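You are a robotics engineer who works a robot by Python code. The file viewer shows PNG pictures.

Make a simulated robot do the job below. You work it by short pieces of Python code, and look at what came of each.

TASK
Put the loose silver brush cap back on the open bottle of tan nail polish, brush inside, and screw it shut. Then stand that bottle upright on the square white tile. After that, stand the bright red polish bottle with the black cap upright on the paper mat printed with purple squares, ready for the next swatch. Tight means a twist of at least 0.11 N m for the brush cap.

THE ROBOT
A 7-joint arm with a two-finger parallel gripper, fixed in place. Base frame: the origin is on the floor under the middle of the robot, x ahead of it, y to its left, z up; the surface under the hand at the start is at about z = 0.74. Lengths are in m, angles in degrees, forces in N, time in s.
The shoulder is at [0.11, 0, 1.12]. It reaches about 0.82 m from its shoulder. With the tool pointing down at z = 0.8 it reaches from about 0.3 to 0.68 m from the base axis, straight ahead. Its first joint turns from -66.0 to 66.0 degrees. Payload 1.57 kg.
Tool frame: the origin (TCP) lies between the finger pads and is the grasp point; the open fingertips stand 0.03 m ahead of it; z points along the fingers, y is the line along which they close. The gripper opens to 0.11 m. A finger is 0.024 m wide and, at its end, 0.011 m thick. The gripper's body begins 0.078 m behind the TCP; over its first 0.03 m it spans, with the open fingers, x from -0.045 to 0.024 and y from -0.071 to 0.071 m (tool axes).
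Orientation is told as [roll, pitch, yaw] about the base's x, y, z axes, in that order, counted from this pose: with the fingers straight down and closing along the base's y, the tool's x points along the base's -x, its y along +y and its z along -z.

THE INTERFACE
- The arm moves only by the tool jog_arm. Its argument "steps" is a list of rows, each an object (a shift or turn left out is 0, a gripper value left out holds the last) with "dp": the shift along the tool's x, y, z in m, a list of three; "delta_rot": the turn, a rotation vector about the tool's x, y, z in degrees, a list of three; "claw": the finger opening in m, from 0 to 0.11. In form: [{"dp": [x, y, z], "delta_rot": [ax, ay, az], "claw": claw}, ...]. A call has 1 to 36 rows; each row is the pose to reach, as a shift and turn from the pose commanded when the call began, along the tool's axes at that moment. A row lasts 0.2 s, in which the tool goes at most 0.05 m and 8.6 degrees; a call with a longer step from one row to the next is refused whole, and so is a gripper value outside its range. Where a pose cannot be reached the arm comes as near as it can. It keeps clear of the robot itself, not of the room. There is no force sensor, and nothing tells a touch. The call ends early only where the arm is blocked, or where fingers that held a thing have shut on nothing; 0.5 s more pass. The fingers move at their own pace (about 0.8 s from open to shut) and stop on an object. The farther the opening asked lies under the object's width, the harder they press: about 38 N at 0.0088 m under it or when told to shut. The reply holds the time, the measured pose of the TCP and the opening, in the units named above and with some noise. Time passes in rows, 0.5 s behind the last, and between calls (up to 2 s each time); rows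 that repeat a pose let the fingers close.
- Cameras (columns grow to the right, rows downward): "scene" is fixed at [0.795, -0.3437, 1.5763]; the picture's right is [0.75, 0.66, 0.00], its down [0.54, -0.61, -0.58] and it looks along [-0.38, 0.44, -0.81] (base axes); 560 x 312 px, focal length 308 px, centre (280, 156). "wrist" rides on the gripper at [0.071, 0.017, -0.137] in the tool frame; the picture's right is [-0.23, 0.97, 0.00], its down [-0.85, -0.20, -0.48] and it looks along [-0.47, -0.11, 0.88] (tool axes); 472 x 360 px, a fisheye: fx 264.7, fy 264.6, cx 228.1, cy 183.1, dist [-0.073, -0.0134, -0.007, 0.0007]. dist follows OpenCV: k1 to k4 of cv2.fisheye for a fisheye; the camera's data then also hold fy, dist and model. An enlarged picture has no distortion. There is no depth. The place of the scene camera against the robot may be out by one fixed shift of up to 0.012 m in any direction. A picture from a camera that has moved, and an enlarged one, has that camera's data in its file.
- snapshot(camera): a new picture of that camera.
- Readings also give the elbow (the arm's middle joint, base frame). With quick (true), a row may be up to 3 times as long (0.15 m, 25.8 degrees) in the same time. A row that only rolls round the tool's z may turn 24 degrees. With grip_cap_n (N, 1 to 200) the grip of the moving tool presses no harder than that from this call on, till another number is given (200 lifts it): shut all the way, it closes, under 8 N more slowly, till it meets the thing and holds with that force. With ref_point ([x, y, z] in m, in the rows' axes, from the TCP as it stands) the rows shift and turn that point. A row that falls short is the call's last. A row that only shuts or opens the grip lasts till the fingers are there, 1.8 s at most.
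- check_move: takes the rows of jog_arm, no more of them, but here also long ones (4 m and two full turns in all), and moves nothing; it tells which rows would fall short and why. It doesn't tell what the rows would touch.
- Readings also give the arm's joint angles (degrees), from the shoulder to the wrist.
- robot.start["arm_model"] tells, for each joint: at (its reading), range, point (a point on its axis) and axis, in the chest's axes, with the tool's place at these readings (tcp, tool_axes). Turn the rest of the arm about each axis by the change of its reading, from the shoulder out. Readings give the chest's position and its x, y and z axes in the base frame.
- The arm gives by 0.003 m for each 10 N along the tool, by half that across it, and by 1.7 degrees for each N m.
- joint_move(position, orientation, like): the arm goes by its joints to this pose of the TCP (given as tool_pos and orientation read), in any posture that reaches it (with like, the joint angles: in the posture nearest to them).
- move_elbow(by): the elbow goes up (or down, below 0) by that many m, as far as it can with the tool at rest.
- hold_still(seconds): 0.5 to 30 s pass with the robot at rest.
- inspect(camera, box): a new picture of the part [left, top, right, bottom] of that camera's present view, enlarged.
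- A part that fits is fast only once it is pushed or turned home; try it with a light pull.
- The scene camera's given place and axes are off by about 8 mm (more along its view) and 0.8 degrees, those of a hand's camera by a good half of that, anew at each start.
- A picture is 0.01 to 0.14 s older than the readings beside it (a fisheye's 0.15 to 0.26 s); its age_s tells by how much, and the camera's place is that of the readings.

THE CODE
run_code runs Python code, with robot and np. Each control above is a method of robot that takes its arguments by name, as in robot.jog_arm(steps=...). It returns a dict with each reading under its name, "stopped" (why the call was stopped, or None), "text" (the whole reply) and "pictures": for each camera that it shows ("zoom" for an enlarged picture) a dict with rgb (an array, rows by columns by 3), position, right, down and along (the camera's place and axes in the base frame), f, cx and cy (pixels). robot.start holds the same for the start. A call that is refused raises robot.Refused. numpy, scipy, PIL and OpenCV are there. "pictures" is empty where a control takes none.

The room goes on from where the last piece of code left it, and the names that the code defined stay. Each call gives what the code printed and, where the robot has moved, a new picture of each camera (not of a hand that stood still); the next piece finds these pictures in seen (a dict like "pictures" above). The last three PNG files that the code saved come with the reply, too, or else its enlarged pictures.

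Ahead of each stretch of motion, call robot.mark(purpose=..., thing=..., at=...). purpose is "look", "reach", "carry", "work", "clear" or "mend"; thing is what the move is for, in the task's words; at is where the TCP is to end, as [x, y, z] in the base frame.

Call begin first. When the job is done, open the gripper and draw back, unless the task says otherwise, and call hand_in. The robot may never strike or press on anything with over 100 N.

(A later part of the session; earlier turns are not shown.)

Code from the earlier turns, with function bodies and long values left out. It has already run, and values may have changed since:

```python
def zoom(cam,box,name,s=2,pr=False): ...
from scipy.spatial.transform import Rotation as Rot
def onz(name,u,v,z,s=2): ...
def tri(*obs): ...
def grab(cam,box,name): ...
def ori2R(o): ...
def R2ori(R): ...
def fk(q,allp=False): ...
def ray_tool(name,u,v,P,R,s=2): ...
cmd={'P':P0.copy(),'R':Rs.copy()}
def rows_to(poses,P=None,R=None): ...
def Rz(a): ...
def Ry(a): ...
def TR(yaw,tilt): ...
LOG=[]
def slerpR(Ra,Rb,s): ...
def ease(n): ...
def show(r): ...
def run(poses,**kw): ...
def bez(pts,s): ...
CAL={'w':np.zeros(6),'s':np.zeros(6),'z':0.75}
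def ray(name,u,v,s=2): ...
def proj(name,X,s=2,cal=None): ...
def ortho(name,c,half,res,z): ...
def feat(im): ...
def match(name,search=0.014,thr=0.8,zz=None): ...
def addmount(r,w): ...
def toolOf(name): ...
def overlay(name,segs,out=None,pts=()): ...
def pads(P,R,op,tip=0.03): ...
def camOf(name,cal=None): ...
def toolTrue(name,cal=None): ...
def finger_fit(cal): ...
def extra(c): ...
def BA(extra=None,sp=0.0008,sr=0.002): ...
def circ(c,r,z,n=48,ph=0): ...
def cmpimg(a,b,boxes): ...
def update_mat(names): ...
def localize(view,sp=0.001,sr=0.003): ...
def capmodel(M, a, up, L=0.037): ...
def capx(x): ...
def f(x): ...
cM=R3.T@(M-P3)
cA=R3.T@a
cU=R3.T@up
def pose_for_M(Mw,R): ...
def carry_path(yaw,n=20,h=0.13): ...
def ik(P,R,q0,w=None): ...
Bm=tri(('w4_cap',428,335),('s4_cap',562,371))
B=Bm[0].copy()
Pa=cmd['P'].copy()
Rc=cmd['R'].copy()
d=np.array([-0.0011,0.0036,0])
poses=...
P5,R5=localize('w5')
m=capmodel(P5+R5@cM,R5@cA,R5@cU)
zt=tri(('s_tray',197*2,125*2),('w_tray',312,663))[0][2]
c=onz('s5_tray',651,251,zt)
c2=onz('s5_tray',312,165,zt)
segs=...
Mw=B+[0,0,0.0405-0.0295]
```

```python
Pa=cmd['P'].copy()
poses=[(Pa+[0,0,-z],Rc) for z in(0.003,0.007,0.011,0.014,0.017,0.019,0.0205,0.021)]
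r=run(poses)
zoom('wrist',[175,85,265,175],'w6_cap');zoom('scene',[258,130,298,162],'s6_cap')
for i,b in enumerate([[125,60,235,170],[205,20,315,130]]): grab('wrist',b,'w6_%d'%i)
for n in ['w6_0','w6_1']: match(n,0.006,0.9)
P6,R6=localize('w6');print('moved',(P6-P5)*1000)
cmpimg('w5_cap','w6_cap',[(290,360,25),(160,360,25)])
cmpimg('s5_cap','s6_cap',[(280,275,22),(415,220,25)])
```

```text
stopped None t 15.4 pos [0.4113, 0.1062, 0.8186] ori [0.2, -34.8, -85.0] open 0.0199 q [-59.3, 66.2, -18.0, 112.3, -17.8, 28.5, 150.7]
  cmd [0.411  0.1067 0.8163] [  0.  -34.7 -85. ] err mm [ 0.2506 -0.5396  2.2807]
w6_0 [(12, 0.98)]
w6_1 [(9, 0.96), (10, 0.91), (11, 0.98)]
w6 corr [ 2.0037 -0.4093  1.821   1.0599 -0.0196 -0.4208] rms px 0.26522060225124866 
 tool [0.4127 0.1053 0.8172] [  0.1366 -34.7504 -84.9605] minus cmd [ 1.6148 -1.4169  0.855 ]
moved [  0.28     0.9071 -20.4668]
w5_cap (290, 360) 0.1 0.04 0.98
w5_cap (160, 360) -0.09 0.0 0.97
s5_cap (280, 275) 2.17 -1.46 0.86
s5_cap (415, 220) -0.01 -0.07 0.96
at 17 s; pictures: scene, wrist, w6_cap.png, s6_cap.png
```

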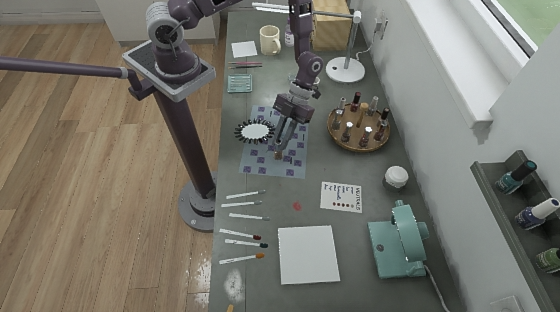

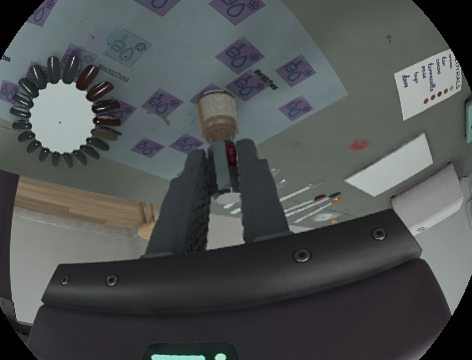

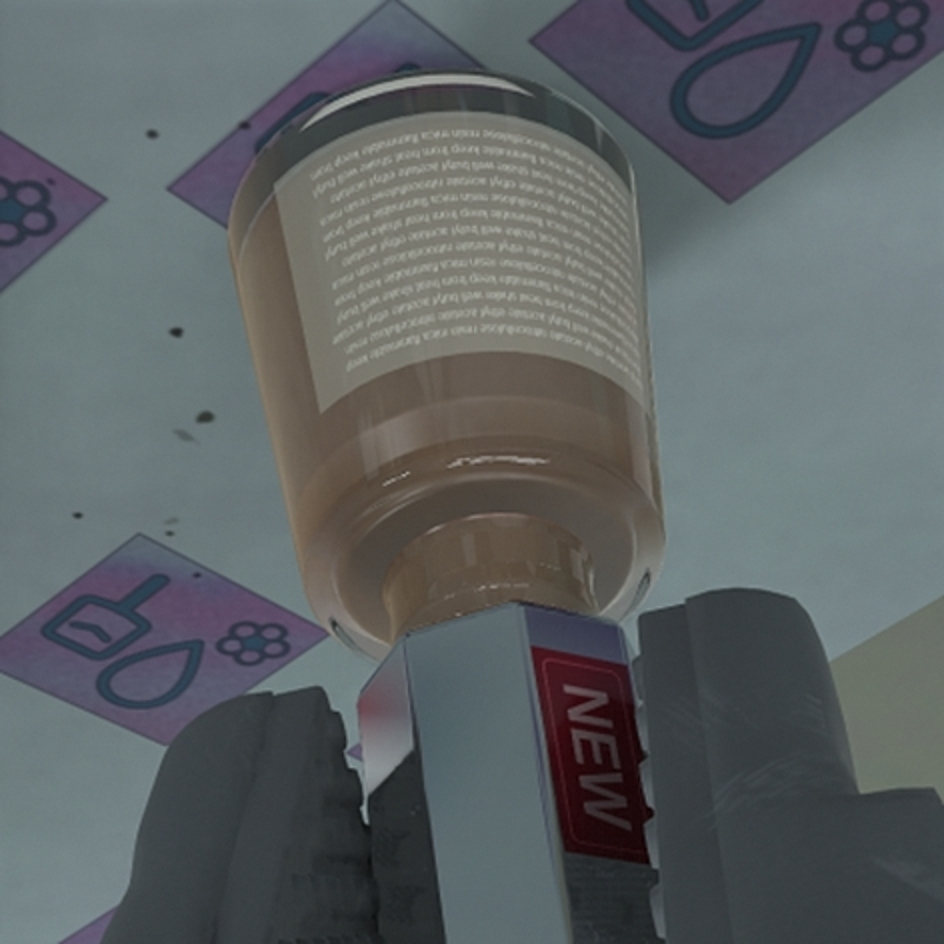

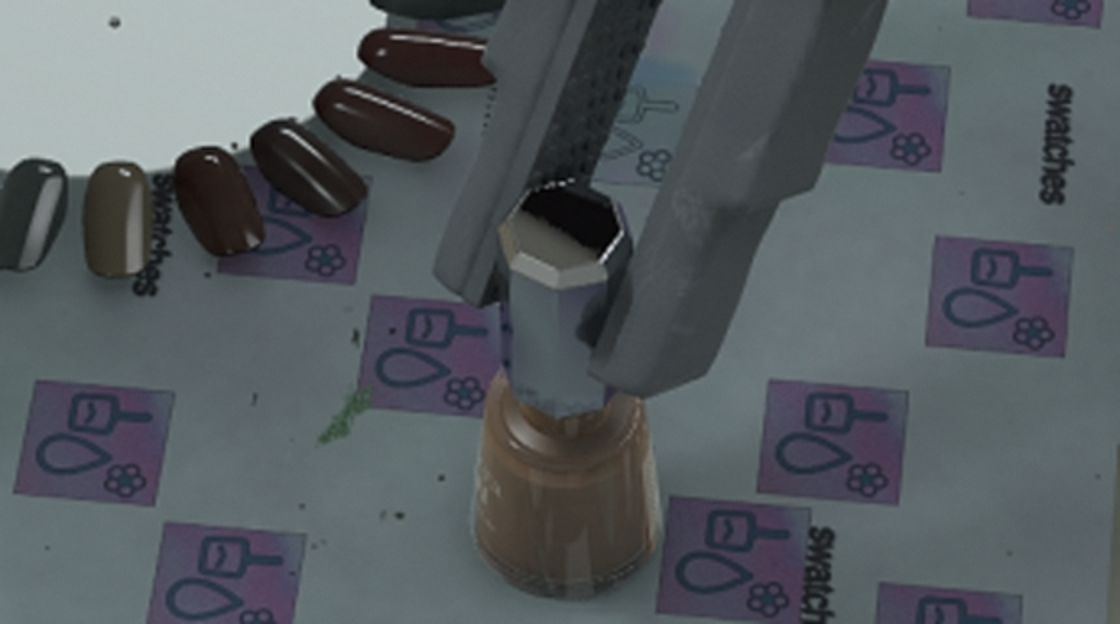

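```python
def turn_pose(P,R,c,ang,dz=0):
    c=np.array([c[0],c[1],0]);return (c+Rz(ang)@(P-c)+[0,0,dz],Rz(ang)@R)
Pa=cmd['P'].copy();Rc=cmd['R'].copy();c=(0.4135,0.0897)
poses=[turn_pose(Pa,Rc,c,0,-0.001)]+[turn_pose(Pa,Rc,c,-45*s,-0.0013-0.0005*s) for s in ease(9)]
ck=robot.check_move(steps=rows_to(poses))['text'];print(ck)
if ck.startswith('every'):
    robot.mark(purpose='work',thing='screw the silver brush cap shut',at=poses[-1][0].tolist())
    r=run(poses)
    zoom('wrist',[175,85,265,175],'w7_cap');zoom('scene',[258,130,298,162],'s7_cap')
    cmpimg('w6_cap','w7_cap',[(290,360,25),(160,360,25)])
    cmpimg('s6_cap','s7_cap',[(280,275,22),(415,220,25)])
```

```text
every row is in reach
stopped None t 21.8 pos [0.4226, 0.102, 0.818] ori [-0.1, -34.9, -129.9] open 0.0196 q [-42.6, 70.7, -16.1, 86.0, 6.2, 58.4, 157.5]
  cmd [0.4238 0.1035 0.8145] [   0.   -34.7 -130. ] err mm [-1.216  -1.4816  3.4807]
w6_cap (290, 360) 0.26 -0.07 0.94
w6_cap (160, 360) 0.17 -0.03 0.91
s6_cap (280, 275) -1.85 -1.24 0.72
s6_cap (415, 220) 0.07 0.17 0.93
at 22 s; pictures: scene, wrist, w7_cap.png, s7_cap.png
```

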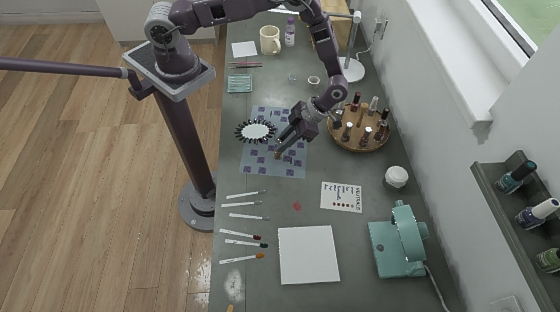

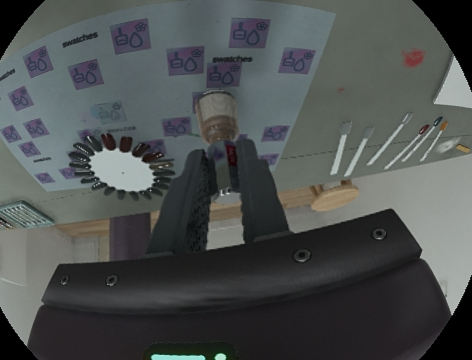

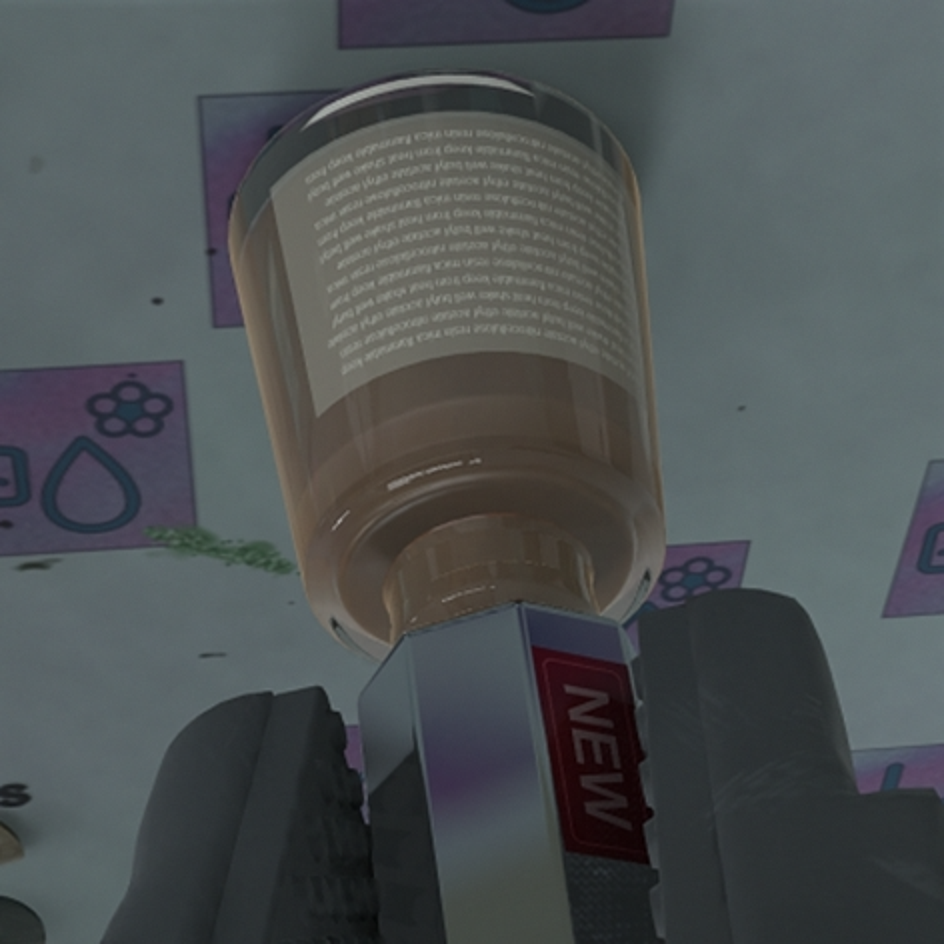

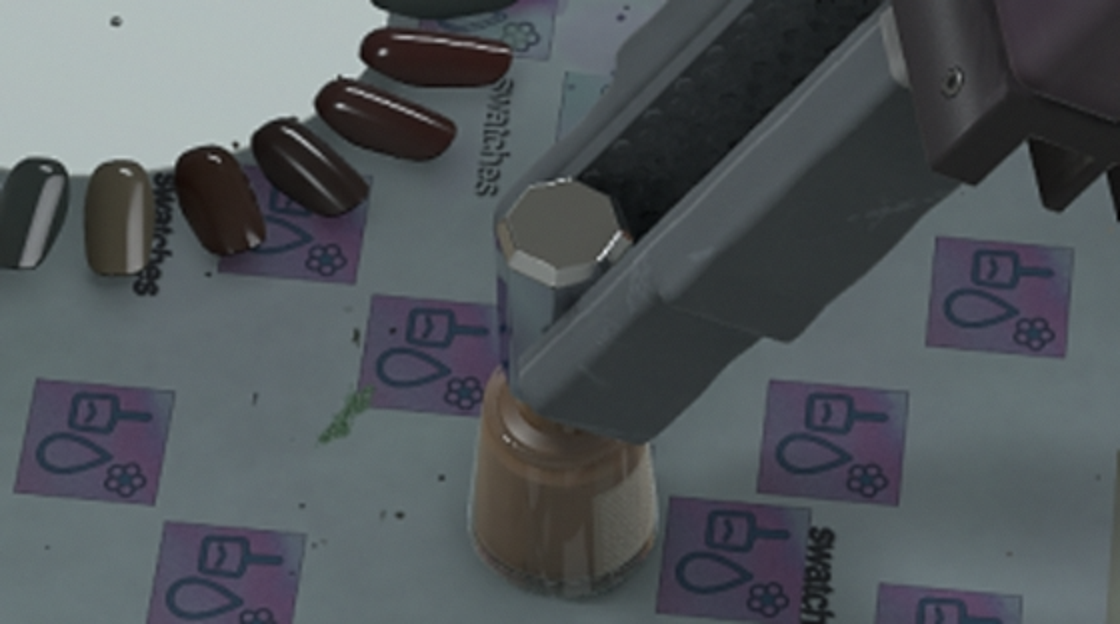

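```python
for i,b in enumerate([[105,5,215,115],[205,10,315,120],[10,40,120,150]]): grab('wrist',b,'w7_%d'%i)
grab('scene',[236,140,311,182],'s7_1')
for n in ['s7_1','w7_0','w7_1','w7_2']: match(n,0.006,0.9)
T=update_mat(['s7_1'])
P7,R7=localize('w7')
for rr in LOG[-4:]: print(fk(rr['joint angles'])[0],rr['tool_pos'])
for n in ['w4_cap','w5_cap','w6_cap','w7_cap']: print(toolOf(n)[0])
print(r['text'])
cM2=np.array([0.0061,0.0003,0.038])
for P_,R_ in[(P5,R5),(P6,R6),(P7,R7)]: print('M',P_+R_@cM2,R_@cA)
zoom('scene',[266,136,292,163],'s7_z')
Mw=np.array([0.4137,0.0893,0.7838])
overlay('s7_z',capmodel(Mw,np.array([0,0,-1.]),R7@cU)+[circ(Mw,.016,CAL['z']+.003),circ(Mw,.0135,CAL['z']+.0325)])
overlay('w7_cap',capmodel(Mw,np.array([0,0,-1.]),R7@cU)+[circ(Mw,.016,CAL['z']+.003),circ(Mw,.0135,CAL['z']+.0325)])
```

```text
s7_1 [(8, 0.98), (9, 0.95), (10, 0.96), (11, 0.98), (13, 0.97), (14, 0.97), (15, 0.96)]
w7_0 [(8, 0.96), (9, 0.93)]
w7_1 [(10, 0.94), (11, 0.97)]
w7_2 [(0, 0.97), (1, 0.97), (3, 0.97), (4, 0.96), (5, 0.97), (7, 0.97), (8, 0.97)]
mat turn -0.14213270980817727 shift [-0.0283 -0.0431] rms 0.05205017669791095
w7 corr [ 1.4267 -2.5899  2.2902 -1.2169  3.3641 -3.2481] rms px 0.15231854840323342 
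 tool [0.424  0.1017 0.8166] [  -0.1274  -35.1385 -129.6466] minus cmd [ 0.1431 -1.7805  2.1274]
[0.4115 0.1027 0.8678] [0.4119, 0.1022, 0.867]
[0.4116 0.1067 0.8386] [0.4122, 0.1063, 0.8393]
[0.4114 0.1069 0.8187] [0.4113, 0.1062, 0.8186]
[0.423  0.1031 0.8187] [0.4226, 0.102, 0.818]
[0.4118 0.1025 0.8662]
[0.4116 0.1079 0.8387]
[0.4107 0.1069 0.8182]
[0.4232 0.1041 0.8195]
t: 21.8
tool_pos: [0.4226, 0.102, 0.818]
orientation: [-0.1, -34.9, -129.9]
opening: 0.0196
joint angles: [-42.6, 70.7, -16.1, 86.0, 6.2, 58.4, 157.5]
elbow: [0.3564, 0.2131, 1.2088]
joints allow a turn about the tool's z of: [50.0, -360.0]
chest position: [0.1099, -0.0006, 1.1195]
chest axes: [[1.0, 0.0, 0.0001], [0.0, 1.0, 0.0], [-0.0001, 0.0, 1.0]]
M [0.4142 0.0879 0.8029] [ 0.0064 -0.0003 -1.    ]
M [0.4145 0.0888 0.7825] [ 0.0071 -0.0007 -1.    ]
M [0.4134 0.0886 0.7821] [-0.0027 -0.0083 -1.    ]
at 22 s; pictures: s7_z.png, w7_cap.png
```

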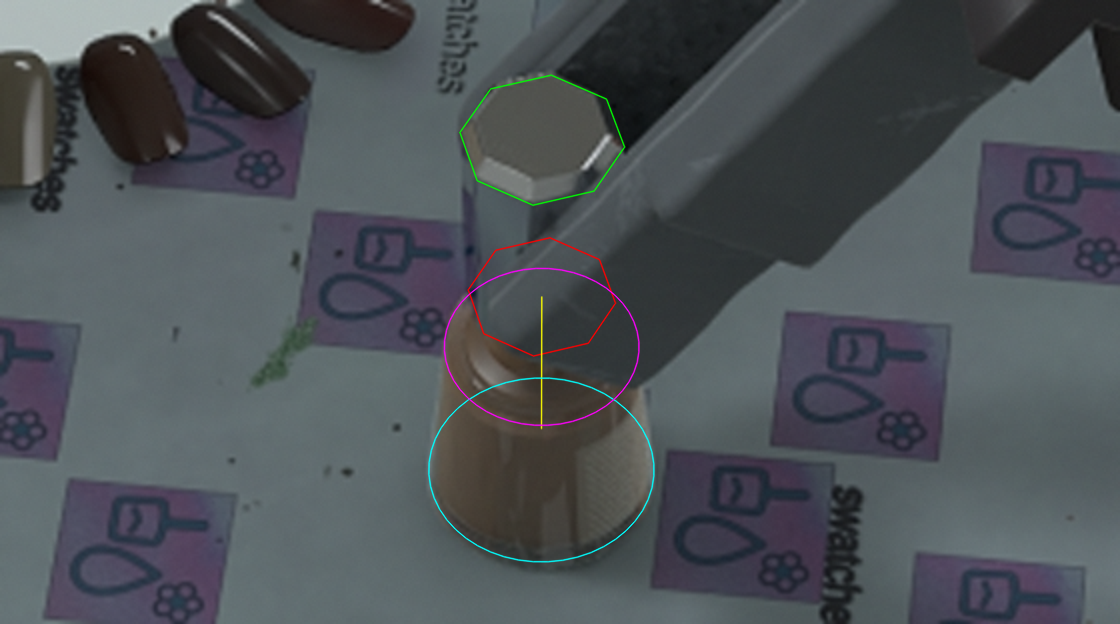

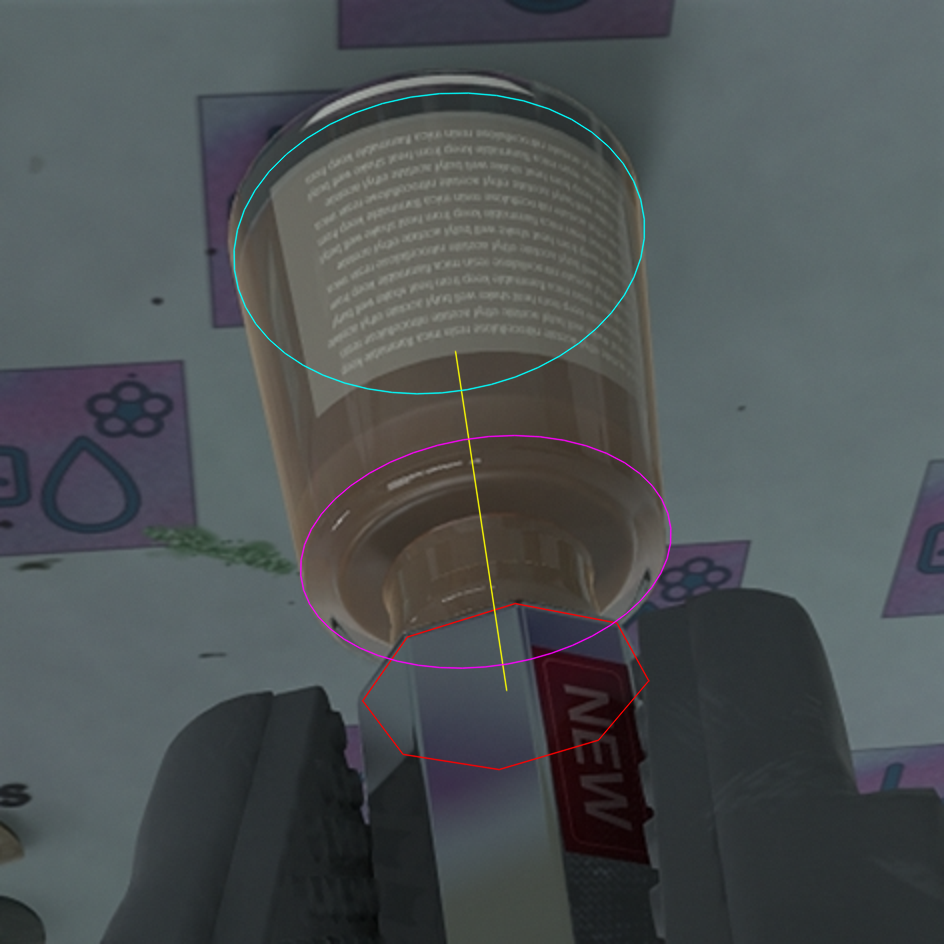

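```python
u=R7@cU;print('flat az',np.degrees(np.arctan2(u[1],u[0])),'tool x az',np.degrees(np.arctan2(R7[1,0],R7[0,0])))
yaw_flat=np.degrees(np.arctan2(u[1],u[0]))-180
Y0=yaw_flat+315;print(Y0)
Pa=cmd['P'].copy();Rc=cmd['R'].copy()
Pt=np.array([0.4124,0.0906,0.8185])
def regrip_path(Y0):
    poses=[(Pa+[0,0,0.0025],Rc),(Pa+[0,0,0.0025],Rc,0.04)]
    Pb=Pa+[0,0,0.0025];n=9
    for k in range(1,n+1):
        s=k/n;poses.append((Pb+(Pt-Pb)*s+[0,0,0.005*np.sin(np.pi*s)],TR(-130+55*(0.8*s+0.2*s*s),-34.7*(1-s)),0.04))
    n=13
    for s in ease(n): poses.append((Pt,TR(-75+(Y0+75)*(0.5*s+0.5*(len(poses)-10)/n),0),0.04))
    return poses
poses=regrip_path(Y0)
print([round(np.degrees(np.linalg.norm(Rot.from_matrix(a[1].T@b[1]).as_rotvec())),1) for a,b in zip(poses[:-1],poses[1:])])
print(robot.check_move(steps=rows_to(poses+[(Pt-[0,0,0.01],TR(Y0-a,0)) for a in range(30,361,30)]))['text'])
```

```text
flat az 57.790794058448725 tool x az 50.353421126492854
192.79079405844874
[np.float64(0.0), np.float64(6.3), np.float64(6.6), np.float64(6.8), np.float64(7.0), np.float64(7.2), np.float64(7.5), np.float64(7.7), np.float64(7.9), np.float64(8.2), np.float64(16.6), np.float64(18.6), np.float64(20.2), np.float64(21.5), np.float64(22.4), np.float64(23.0), np.float64(23.2), np.float64(23.0), np.float64(22.4), np.float64(21.5), np.float64(20.2), np.float64(18.6), np.float64(16.6)]
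would fall short: row 18, 19, 20, 21, 27, 28, 29 (row 18: joint 7 at its end (1 is at the shoulder); short by 0.001 m and 82.0 degrees; another posture of the arm reaches the last pose)
at 22 s; pictures: scene, wrist
```

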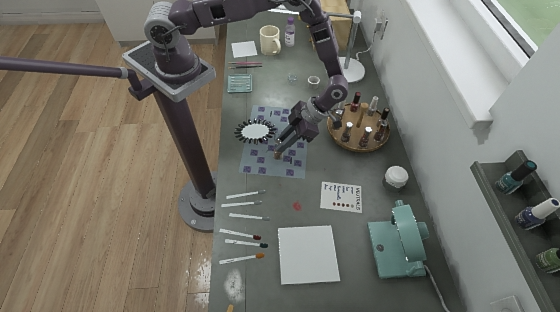

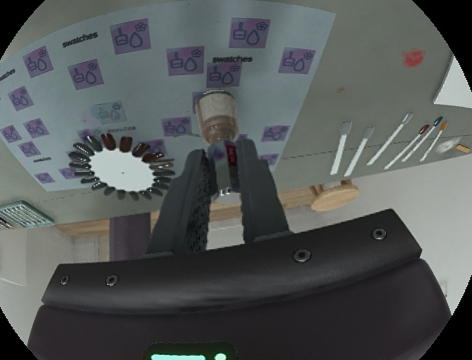

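```python
def rows_to(poses,P=None,R=None):
    P=cmd['P'] if P is None else P;R=cmd['R'] if R is None else R
    out=[];prev=np.zeros(3)
    for ps in poses:
        v=np.degrees(Rot.from_matrix(R.T@ps[1]).as_rotvec());a=np.linalg.norm(v)
        ax=v/a if a>1e-6 else (prev/np.linalg.norm(prev) if np.linalg.norm(prev)>1e-6 else np.zeros(3))
        v=min((v+ax*360*k for k in(-2,-1,0,1,2)),key=lambda w:np.linalg.norm(w-prev));prev=v
        row={'dp':np.round(R.T@(ps[0]-P),6).tolist(),'delta_rot':np.round(v,4).tolist()}
        if len(ps)>2 and ps[2] is not None: row['claw']=float(ps[2])
        out.append(row)
    return out
print(robot.check_move(steps=rows_to(poses))['text'])
print(robot.check_move(steps=rows_to(poses+[(Pt-[0,0,0.01],TR(Y0-a,0)) for a in range(30,361,30)]))['text'])
```

```text
every row is in reach
every row is in reach
at 22 s; pictures: scene, wrist
```

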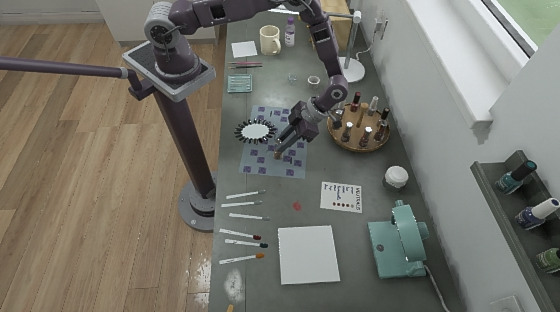

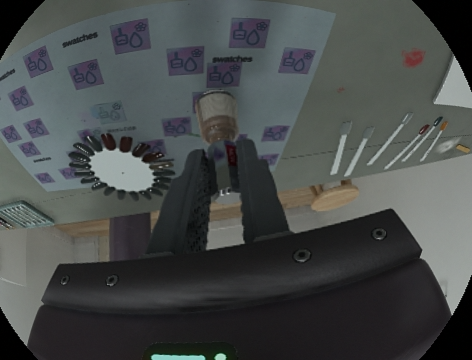

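```python
robot.mark(purpose='reach',thing='silver brush cap, from above for screwing',at=Pt.tolist())
r=run(poses[:11])
zoom('wrist',[170,115,290,235],'w8_cap');zoom('scene',[262,132,296,163],'s8_cap')
print(fk(r['joint angles'])[0],toolOf('w8_cap')[0])
```

```text
stopped None t 24.9 pos [0.4117, 0.089, 0.8187] ori [0.3, 0.0, -74.6] open 0.0396 q [-25.3, 53.0, -0.5, 129.1, -9.1, -2.4, 108.8]
  cmd [0.4124 0.0906 0.8185] [  0.   0. -75.] err mm [-0.7 -1.6  0.2]
[0.4117 0.0896 0.8196] [0.4105 0.0906 0.8187]
at 25 s; pictures: scene, wrist, w8_cap.png, s8_cap.png
```

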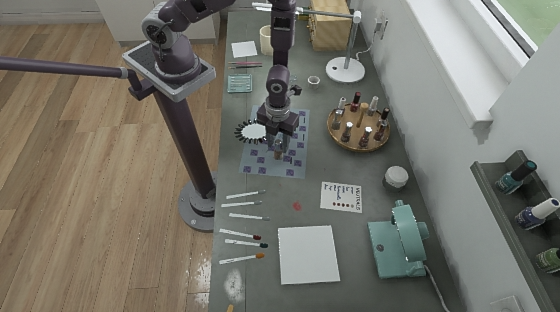

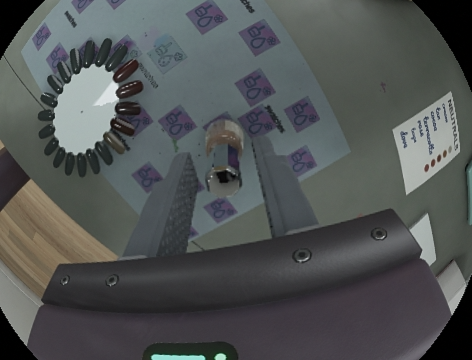

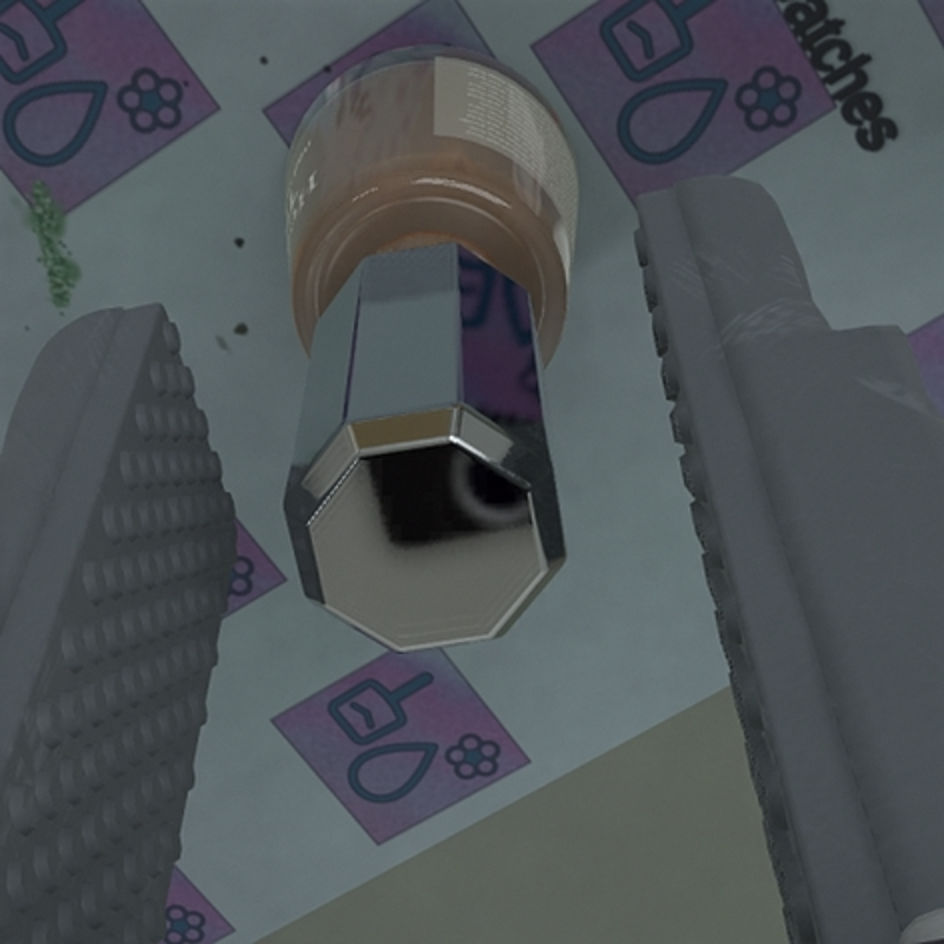

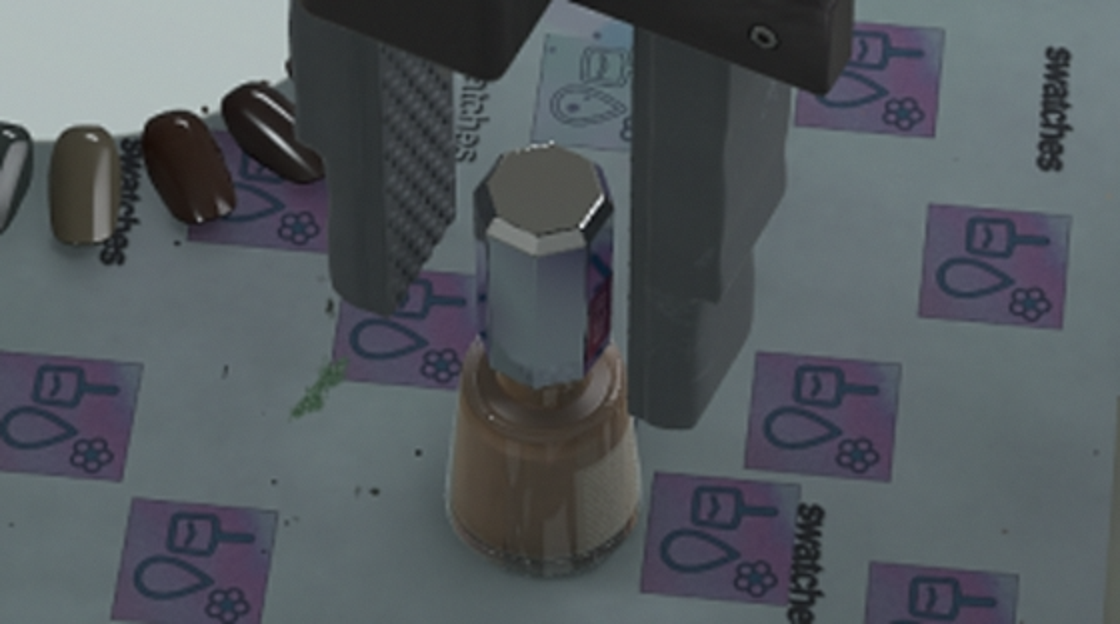

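```python
def wviews(v,boxes=([130,10,240,120],[220,10,330,120],[120,90,230,200],[230,80,340,190])):
    for i,b in enumerate(boxes): grab('wrist',list(b),'%s_%d'%(v,i));match('%s_%d'%(v,i),0.006,0.93)
    return localize(v)
P8,R8=wviews('w8')
ct=tri(('w8_cap',428,546),('s8_cap',545,189));print('cap top',ct,R8.T@(ct[0]-P8))
poses=[(Pt,TR(-75+(Y0+75)*s,0)) for s in ease(15)]
ck=robot.check_move(steps=rows_to(poses))['text'];print(ck)
if ck.startswith('every'):
    r=run(poses);print(r['text'])
```

```text
w8_0 [(7, 0.98)]
w8_1 [(8, 0.98), (9, 0.97)]
w8_2 [(12, 0.99)]
w8_3 [(9, 0.97), (10, 0.97)]
w8 corr [ 3.1883 -0.2537  1.7162 -5.3523 -2.4762  5.9684] rms px 0.2911011294253372 
 tool [0.4134 0.0894 0.8175] [  0.174   -0.186  -75.1178] minus cmd [ 0.9883 -1.1583 -1.0459]
cap top (array([0.4134, 0.0897, 0.8214]), [0.0, 0.0]) [ 0.0003  0.0001 -0.0039]
every row is in reach
stopped None t 28.3 pos [0.4121, 0.09, 0.8195] ori [0.1, -0.2, -166.7] open 0.0396 q [-52.6, 66.0, -46.1, 136.7, -74.8, -42.9, -94.1]
  cmd [0.4124 0.0906 0.8185] [   0.        0.     -167.2092] err mm [-0.3 -0.6  1. ]
t: 28.3
tool_pos: [0.4121, 0.09, 0.8195]
orientation: [0.1, -0.2, -166.7]
opening: 0.0396
joint angles: [-52.6, 66.0, -46.1, 136.7, -74.8, -42.9, -94.1]
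elbow: [0.3178, 0.2373, 1.2406]
joints allow a turn about the tool's z of: [360.0, -80.0]
chest position: [0.11, -0.0006, 1.1195]
chest axes: [[1.0, 0.0, 0.0], [0.0, 1.0, 0.0], [0.0, 0.0, 1.0]]
at 28 s; pictures: scene, wrist, 113_zoom.png, 114_zoom.png, 115_zoom.png
```

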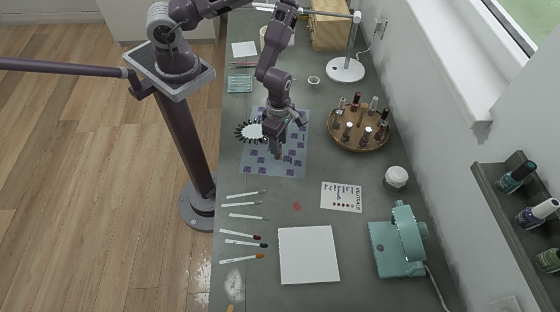

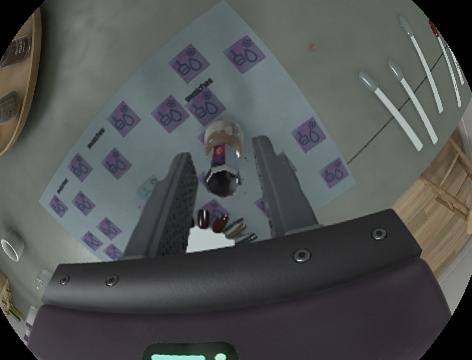

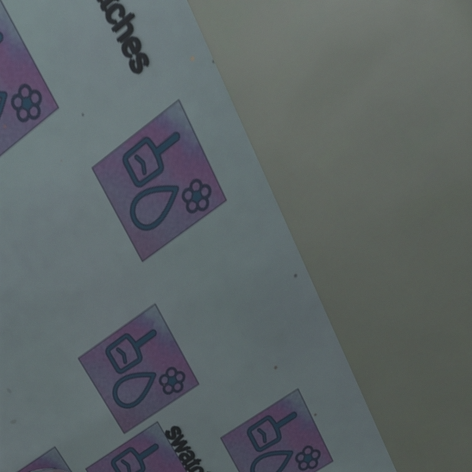

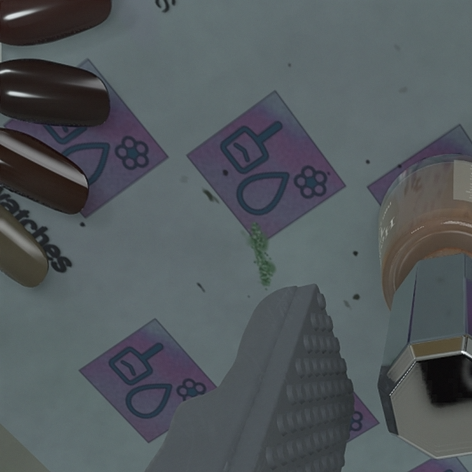

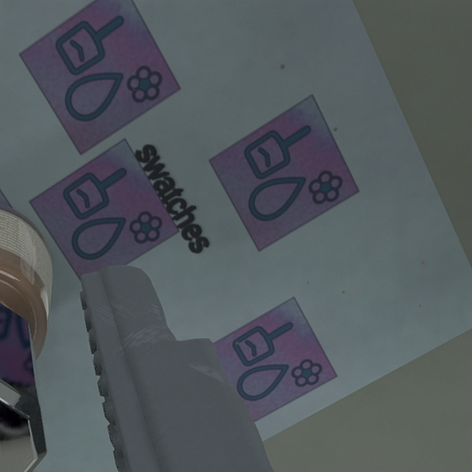

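```python
P9,R9=wviews('w9',([130,10,240,120],[220,10,330,120],[100,90,210,200],[250,80,360,190],[280,130,390,240]))
zoom('wrist',[170,115,290,235],'w9_cap');zoom('scene',[262,132,296,163],'s9_cap')
print(fk(r['joint angles'])[0],toolOf('w9_cap')[0],R9.T@(ct[0]-P9),proj('w9_cap',ct[0]))
```

```text
w9_0 []
w9_1 []
w9_2 [(9, 0.95)]
w9_3 [(14, 0.96), (15, 0.94)]
w9_4 [(14, 0.96), (15, 0.94)]
w9 corr [  3.4415  -0.475    3.5764   7.2533 -18.2769  62.1428] rms px 0.22161874780021107 
 tool [0.4127 0.0904 0.8169] [   0.9649   -0.0169 -170.4007] minus cmd [ 0.3463 -0.2002 -1.6055]
[0.4124 0.0898 0.8198] [0.4129 0.0912 0.8208] [ 0.0006  0.0008 -0.0045] [435.7619 544.3221]
at 28 s; pictures: w9_cap.png, s9_cap.png
```

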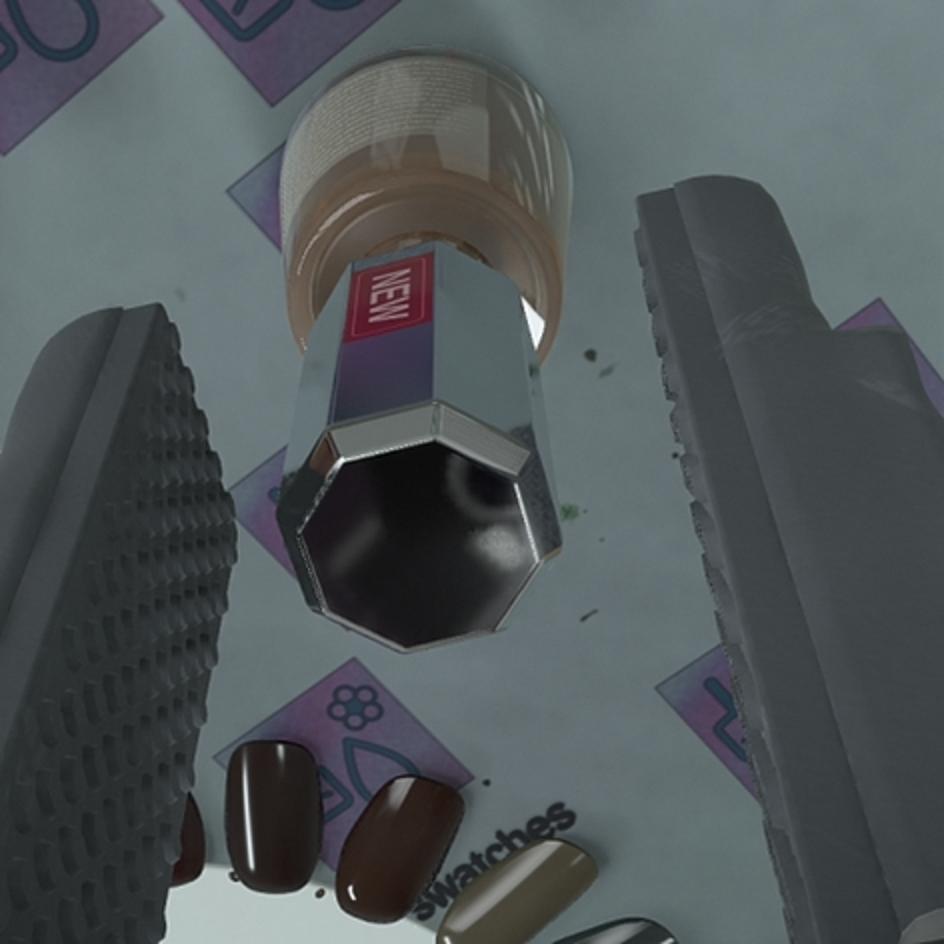

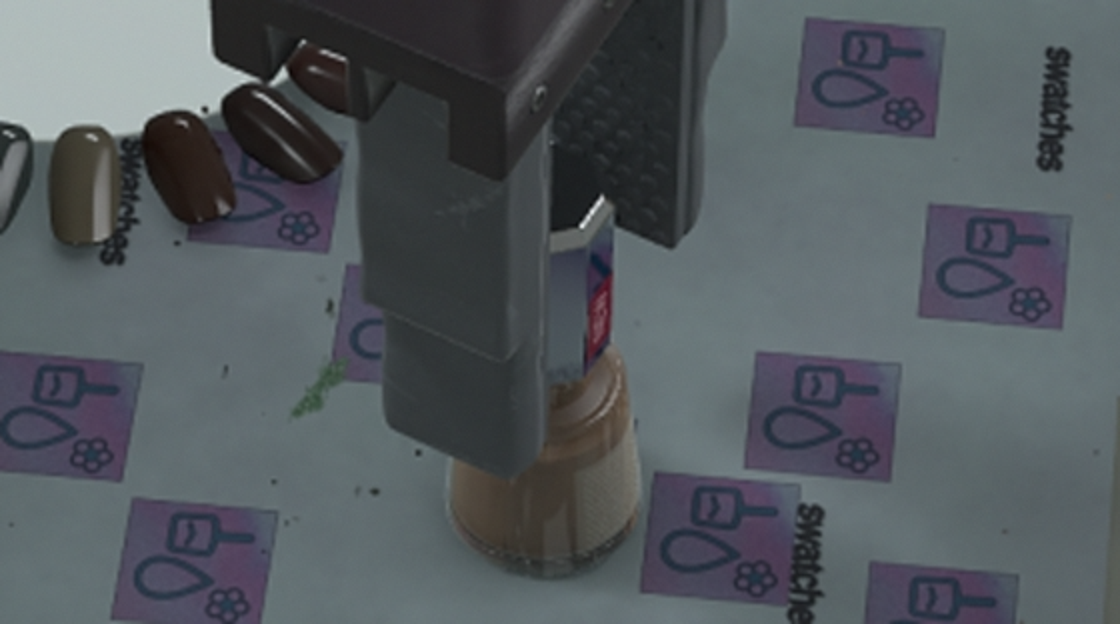

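```python
robot.mark(purpose='work',thing='screw the silver brush cap shut',at=(Pt-[0,0,0.008]).tolist())
Rc=TR(Y0,0)
poses=[(Pt,Rc,0.0),(Pt-[0,0,0.003],Rc),(Pt-[0,0,0.006],Rc),(Pt-[0,0,0.008],Rc)]+[(Pt-[0,0,0.008+0.0004*s],TR(Y0-60*s,0)) for s in ease(6)]
r=run(poses,grip_cap_n=200)
zoom('wrist',[170,115,290,235],'w10_cap');zoom('scene',[262,132,296,163],'s10_cap')
print(fk(r['joint angles'])[0],toolOf('w10_cap')[0])
```

```text
stopped None t 31.1 pos [0.4113, 0.0899, 0.8189] ori [-0.3, 0.1, 133.0] open 0.0189 q [-46.8, 61.3, -36.7, 136.9, -70.1, -33.8, -39.2]
  cmd [0.4124 0.0906 0.8101] [  0.       0.     132.7908] err mm [-1.1 -0.7  8.8]
[0.4124 0.0889 0.8184] [0.413  0.0893 0.8186]
at 31 s; pictures: scene, wrist, w10_cap.png, s10_cap.png
```

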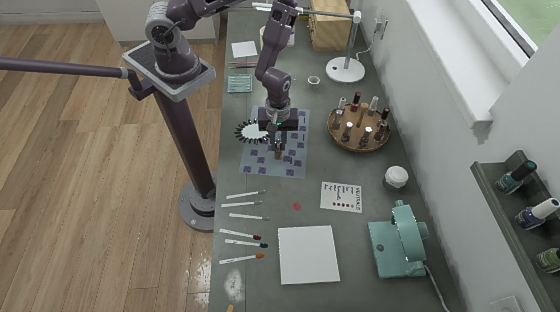

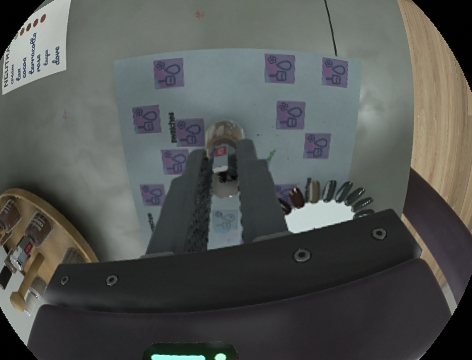

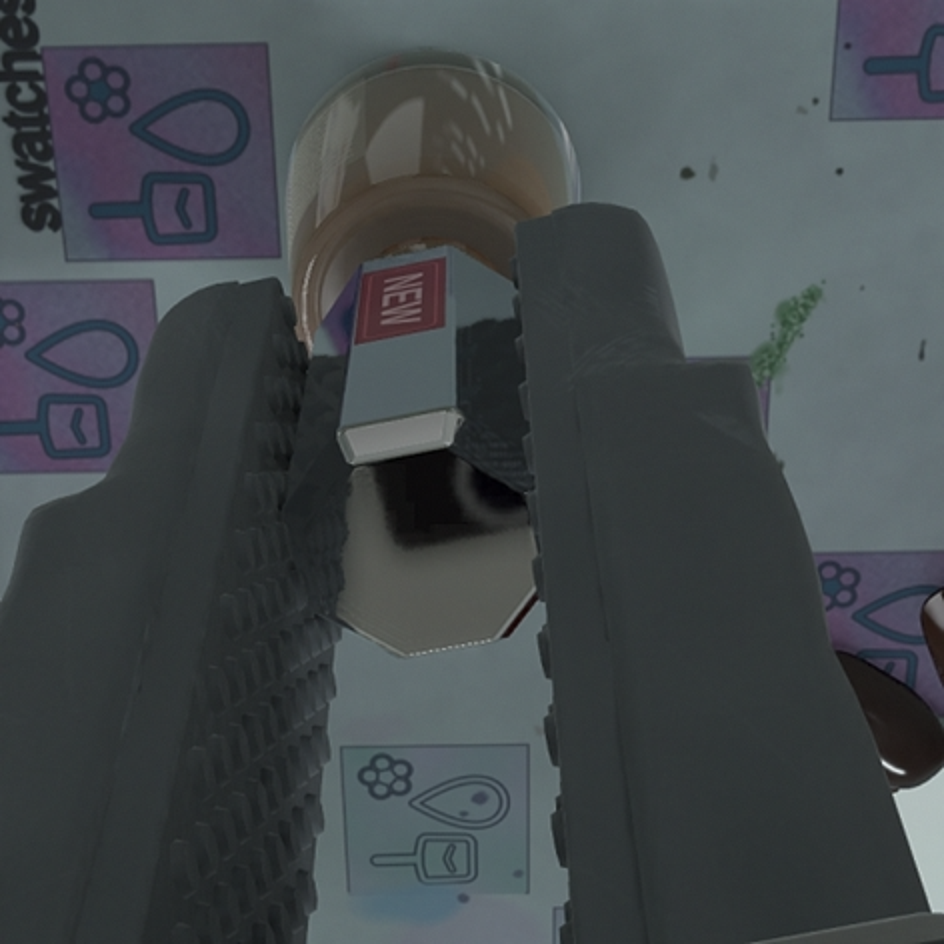

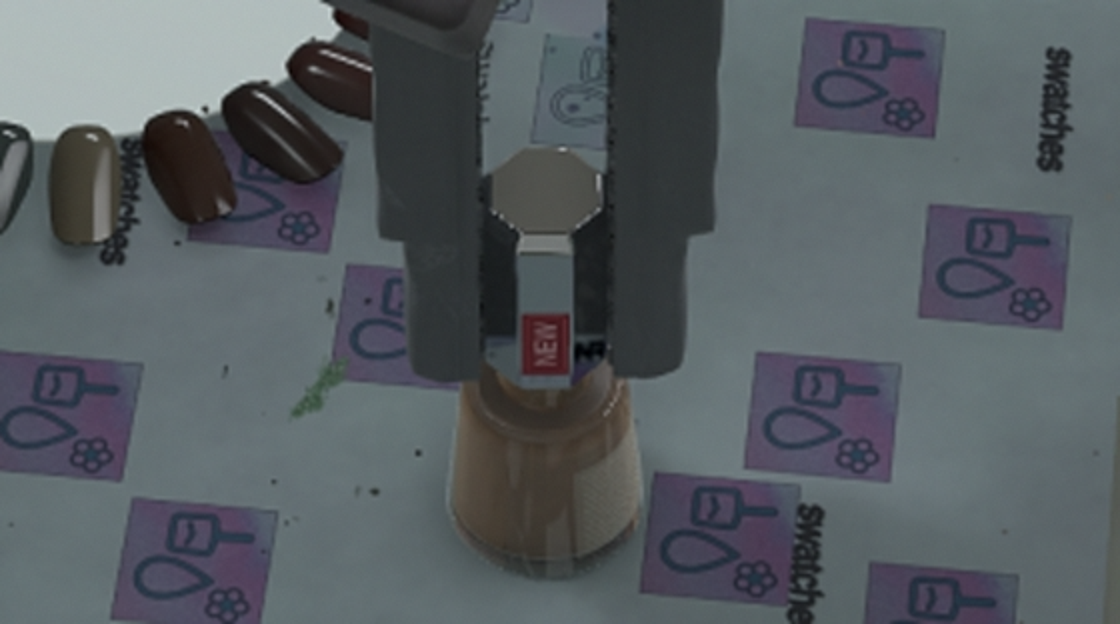

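```python
Pa=cmd['P'].copy()
poses=[(Pa-[0,0,0.002*s],TR(Y0-60-180*s,0)) for s in ease(15)]
r=run(poses)
zoom('wrist',[170,115,290,235],'w11_cap');zoom('scene',[262,132,296,163],'s11_cap')
print(fk(r['joint angles'])[0],toolOf('w11_cap')[0]);print(r['text'])
```

```text
stopped None t 34.6 pos [0.4126, 0.0892, 0.8168] ori [0.1, 0.0, -47.0] open 0.0189 q [-25.4, 53.5, -0.7, 129.1, -12.1, -2.7, 84.2]
  cmd [0.4124 0.0906 0.8081] [  0.       0.     -47.2092] err mm [ 0.2 -1.4  8.7]
[0.4123 0.0902 0.8169] [0.4123 0.0922 0.8167]
t: 34.6
tool_pos: [0.4126, 0.0892, 0.8168]
orientation: [0.1, 0.0, -47.0]
opening: 0.0189
joint angles: [-25.4, 53.5, -0.7, 129.1, -12.1, -2.7, 84.2]
elbow: [0.3689, 0.1218, 1.2959]
joints allow a turn about the tool's z of: [170.0, -320.0]
chest position: [0.1097, -0.0006, 1.1195]
chest axes: [[1.0, 0.0, 0.0003], [0.0, 1.0, 0.0], [-0.0003, 0.0, 1.0]]
at 35 s; pictures: scene, wrist, w11_cap.png, s11_cap.png
```

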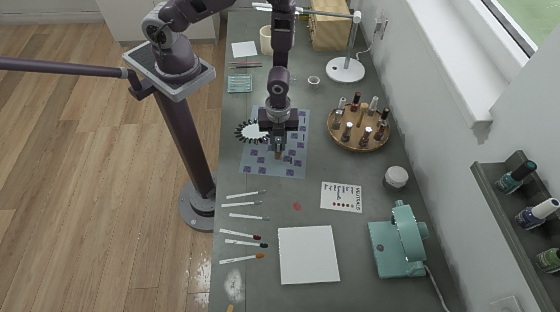

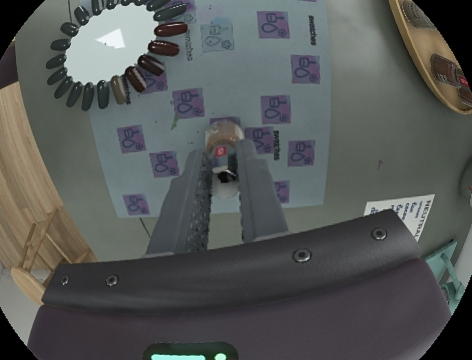

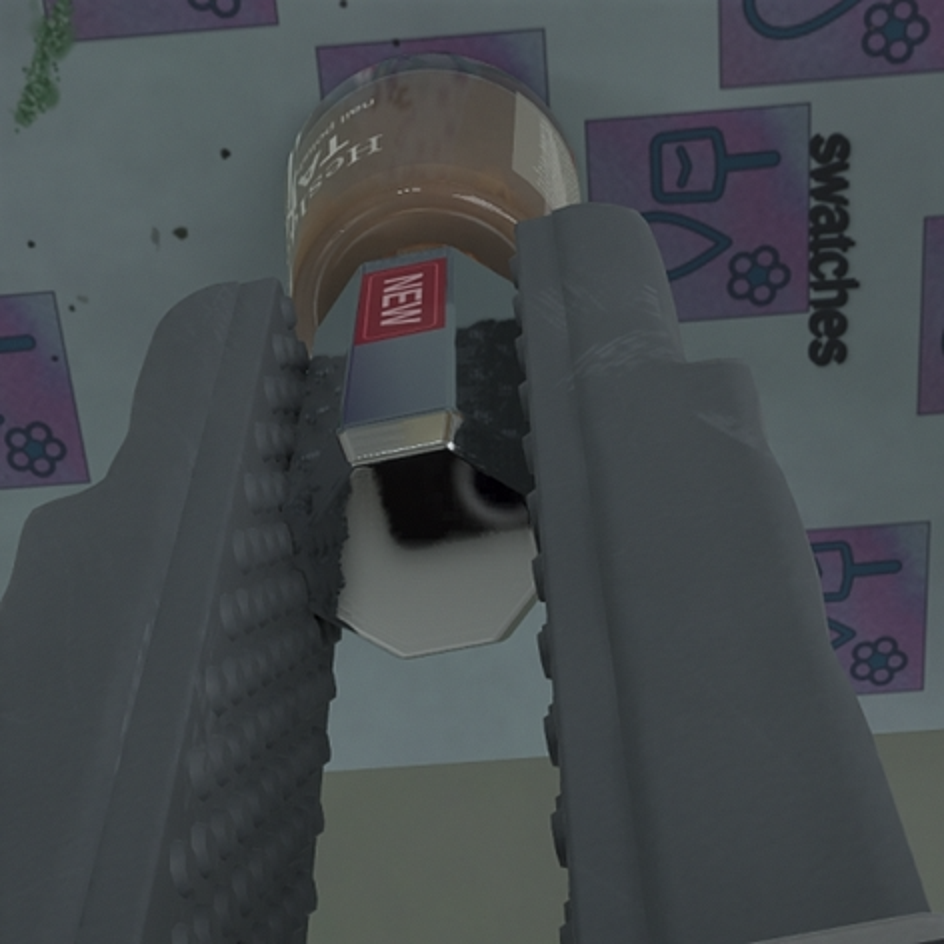

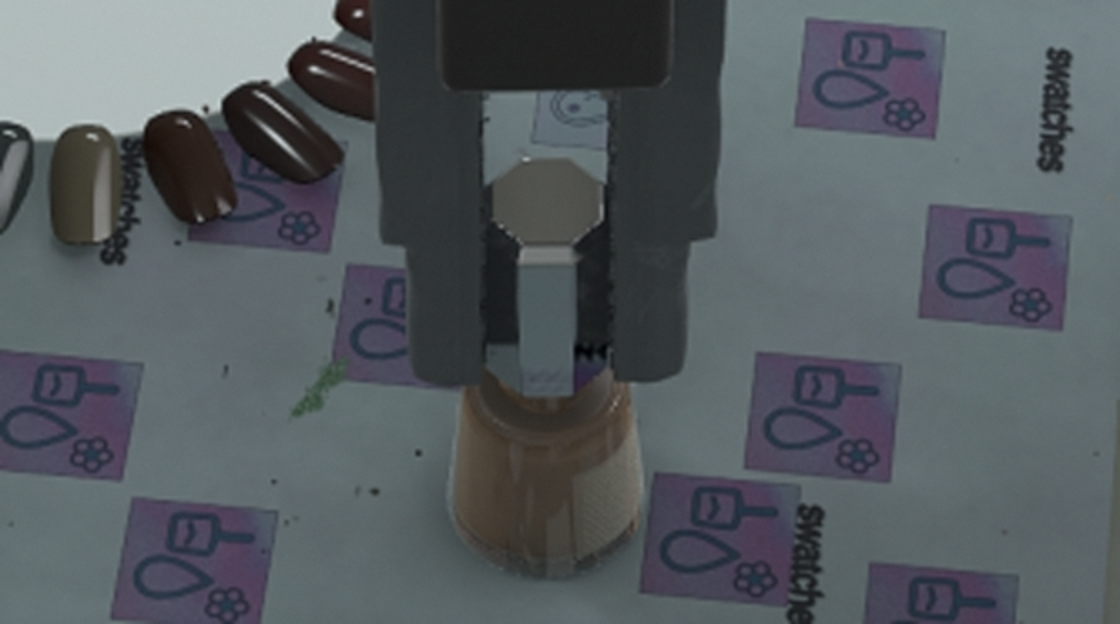

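```python
Pa=cmd['P'].copy()
es=ease(13)
poses=[(Pa-[0,0,0.006*min(1,(k+1)/5)+0.001*s],TR(Y0-240-120*s,0)) for k,s in enumerate(es)]
ck=robot.check_move(steps=rows_to(poses))['text'];print(ck)
if ck.startswith('every'):
    r=run(poses)
    zoom('wrist',[170,115,290,235],'w12_cap');zoom('scene',[262,132,296,163],'s12_cap')
    print(fk(r['joint angles'])[0],toolOf('w12_cap')[0]);print(r['text'])
```

```text
every row is in reach
t: 36.1
tool_pos: [0.4126, 0.0896, 0.8168]
orientation: [0.1, -0.2, -76.8]
opening: 0.0189
joint angles: [-25.4, 53.7, -0.2, 125.9, 4.4, 0.4, 97.6]
elbow: [0.3686, 0.1226, 1.2966]
joints allow a turn about the tool's z of: [140.0, -350.0]
chest position: [0.11, -0.0006, 1.1195]
chest axes: [[1.0, 0.0, 0.0], [0.0, 1.0, 0.0], [0.0, 0.0, 1.0]]
stopped in row 5: the arm was blocked; the commanded pose is now the measured one
stopped stopped in row 5: the arm was blocked; the commanded pose is now the measured one t 36.1 pos [0.4126, 0.0896, 0.8168] ori [0.1, -0.2, -76.8] open 0.0189 q [-25.4, 53.7, -0.2, 125.9, 4.4, 0.4, 97.6]
  cmd [0.4126 0.0896 0.8168] [  0.1  -0.2 -76.8] err mm [0. 0. 0.]
[0.4122 0.0908 0.8172] [0.4116 0.0913 0.8164]
t: 36.1
tool_pos: [0.4126, 0.0896, 0.8168]
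orientation: [0.1, -0.2, -76.8]
opening: 0.0189
joint angles: [-25.4, 53.7, -0.2, 125.9, 4.4, 0.4, 97.6]
elbow: [0.3686, 0.1226, 1.2966]
joints allow a turn about the tool's z of: [140.0, -350.0]
chest position: [0.11, -0.0006, 1.1195]
chest axes: [[1.0, 0.0, 0.0], [0.0, 1.0, 0.0], [0.0, 0.0, 1.0]]
stopped in row 5: the arm was blocked; the commanded pose is now the measured one
at 36 s; pictures: scene, wrist, w12_cap.png, s12_cap.png
```

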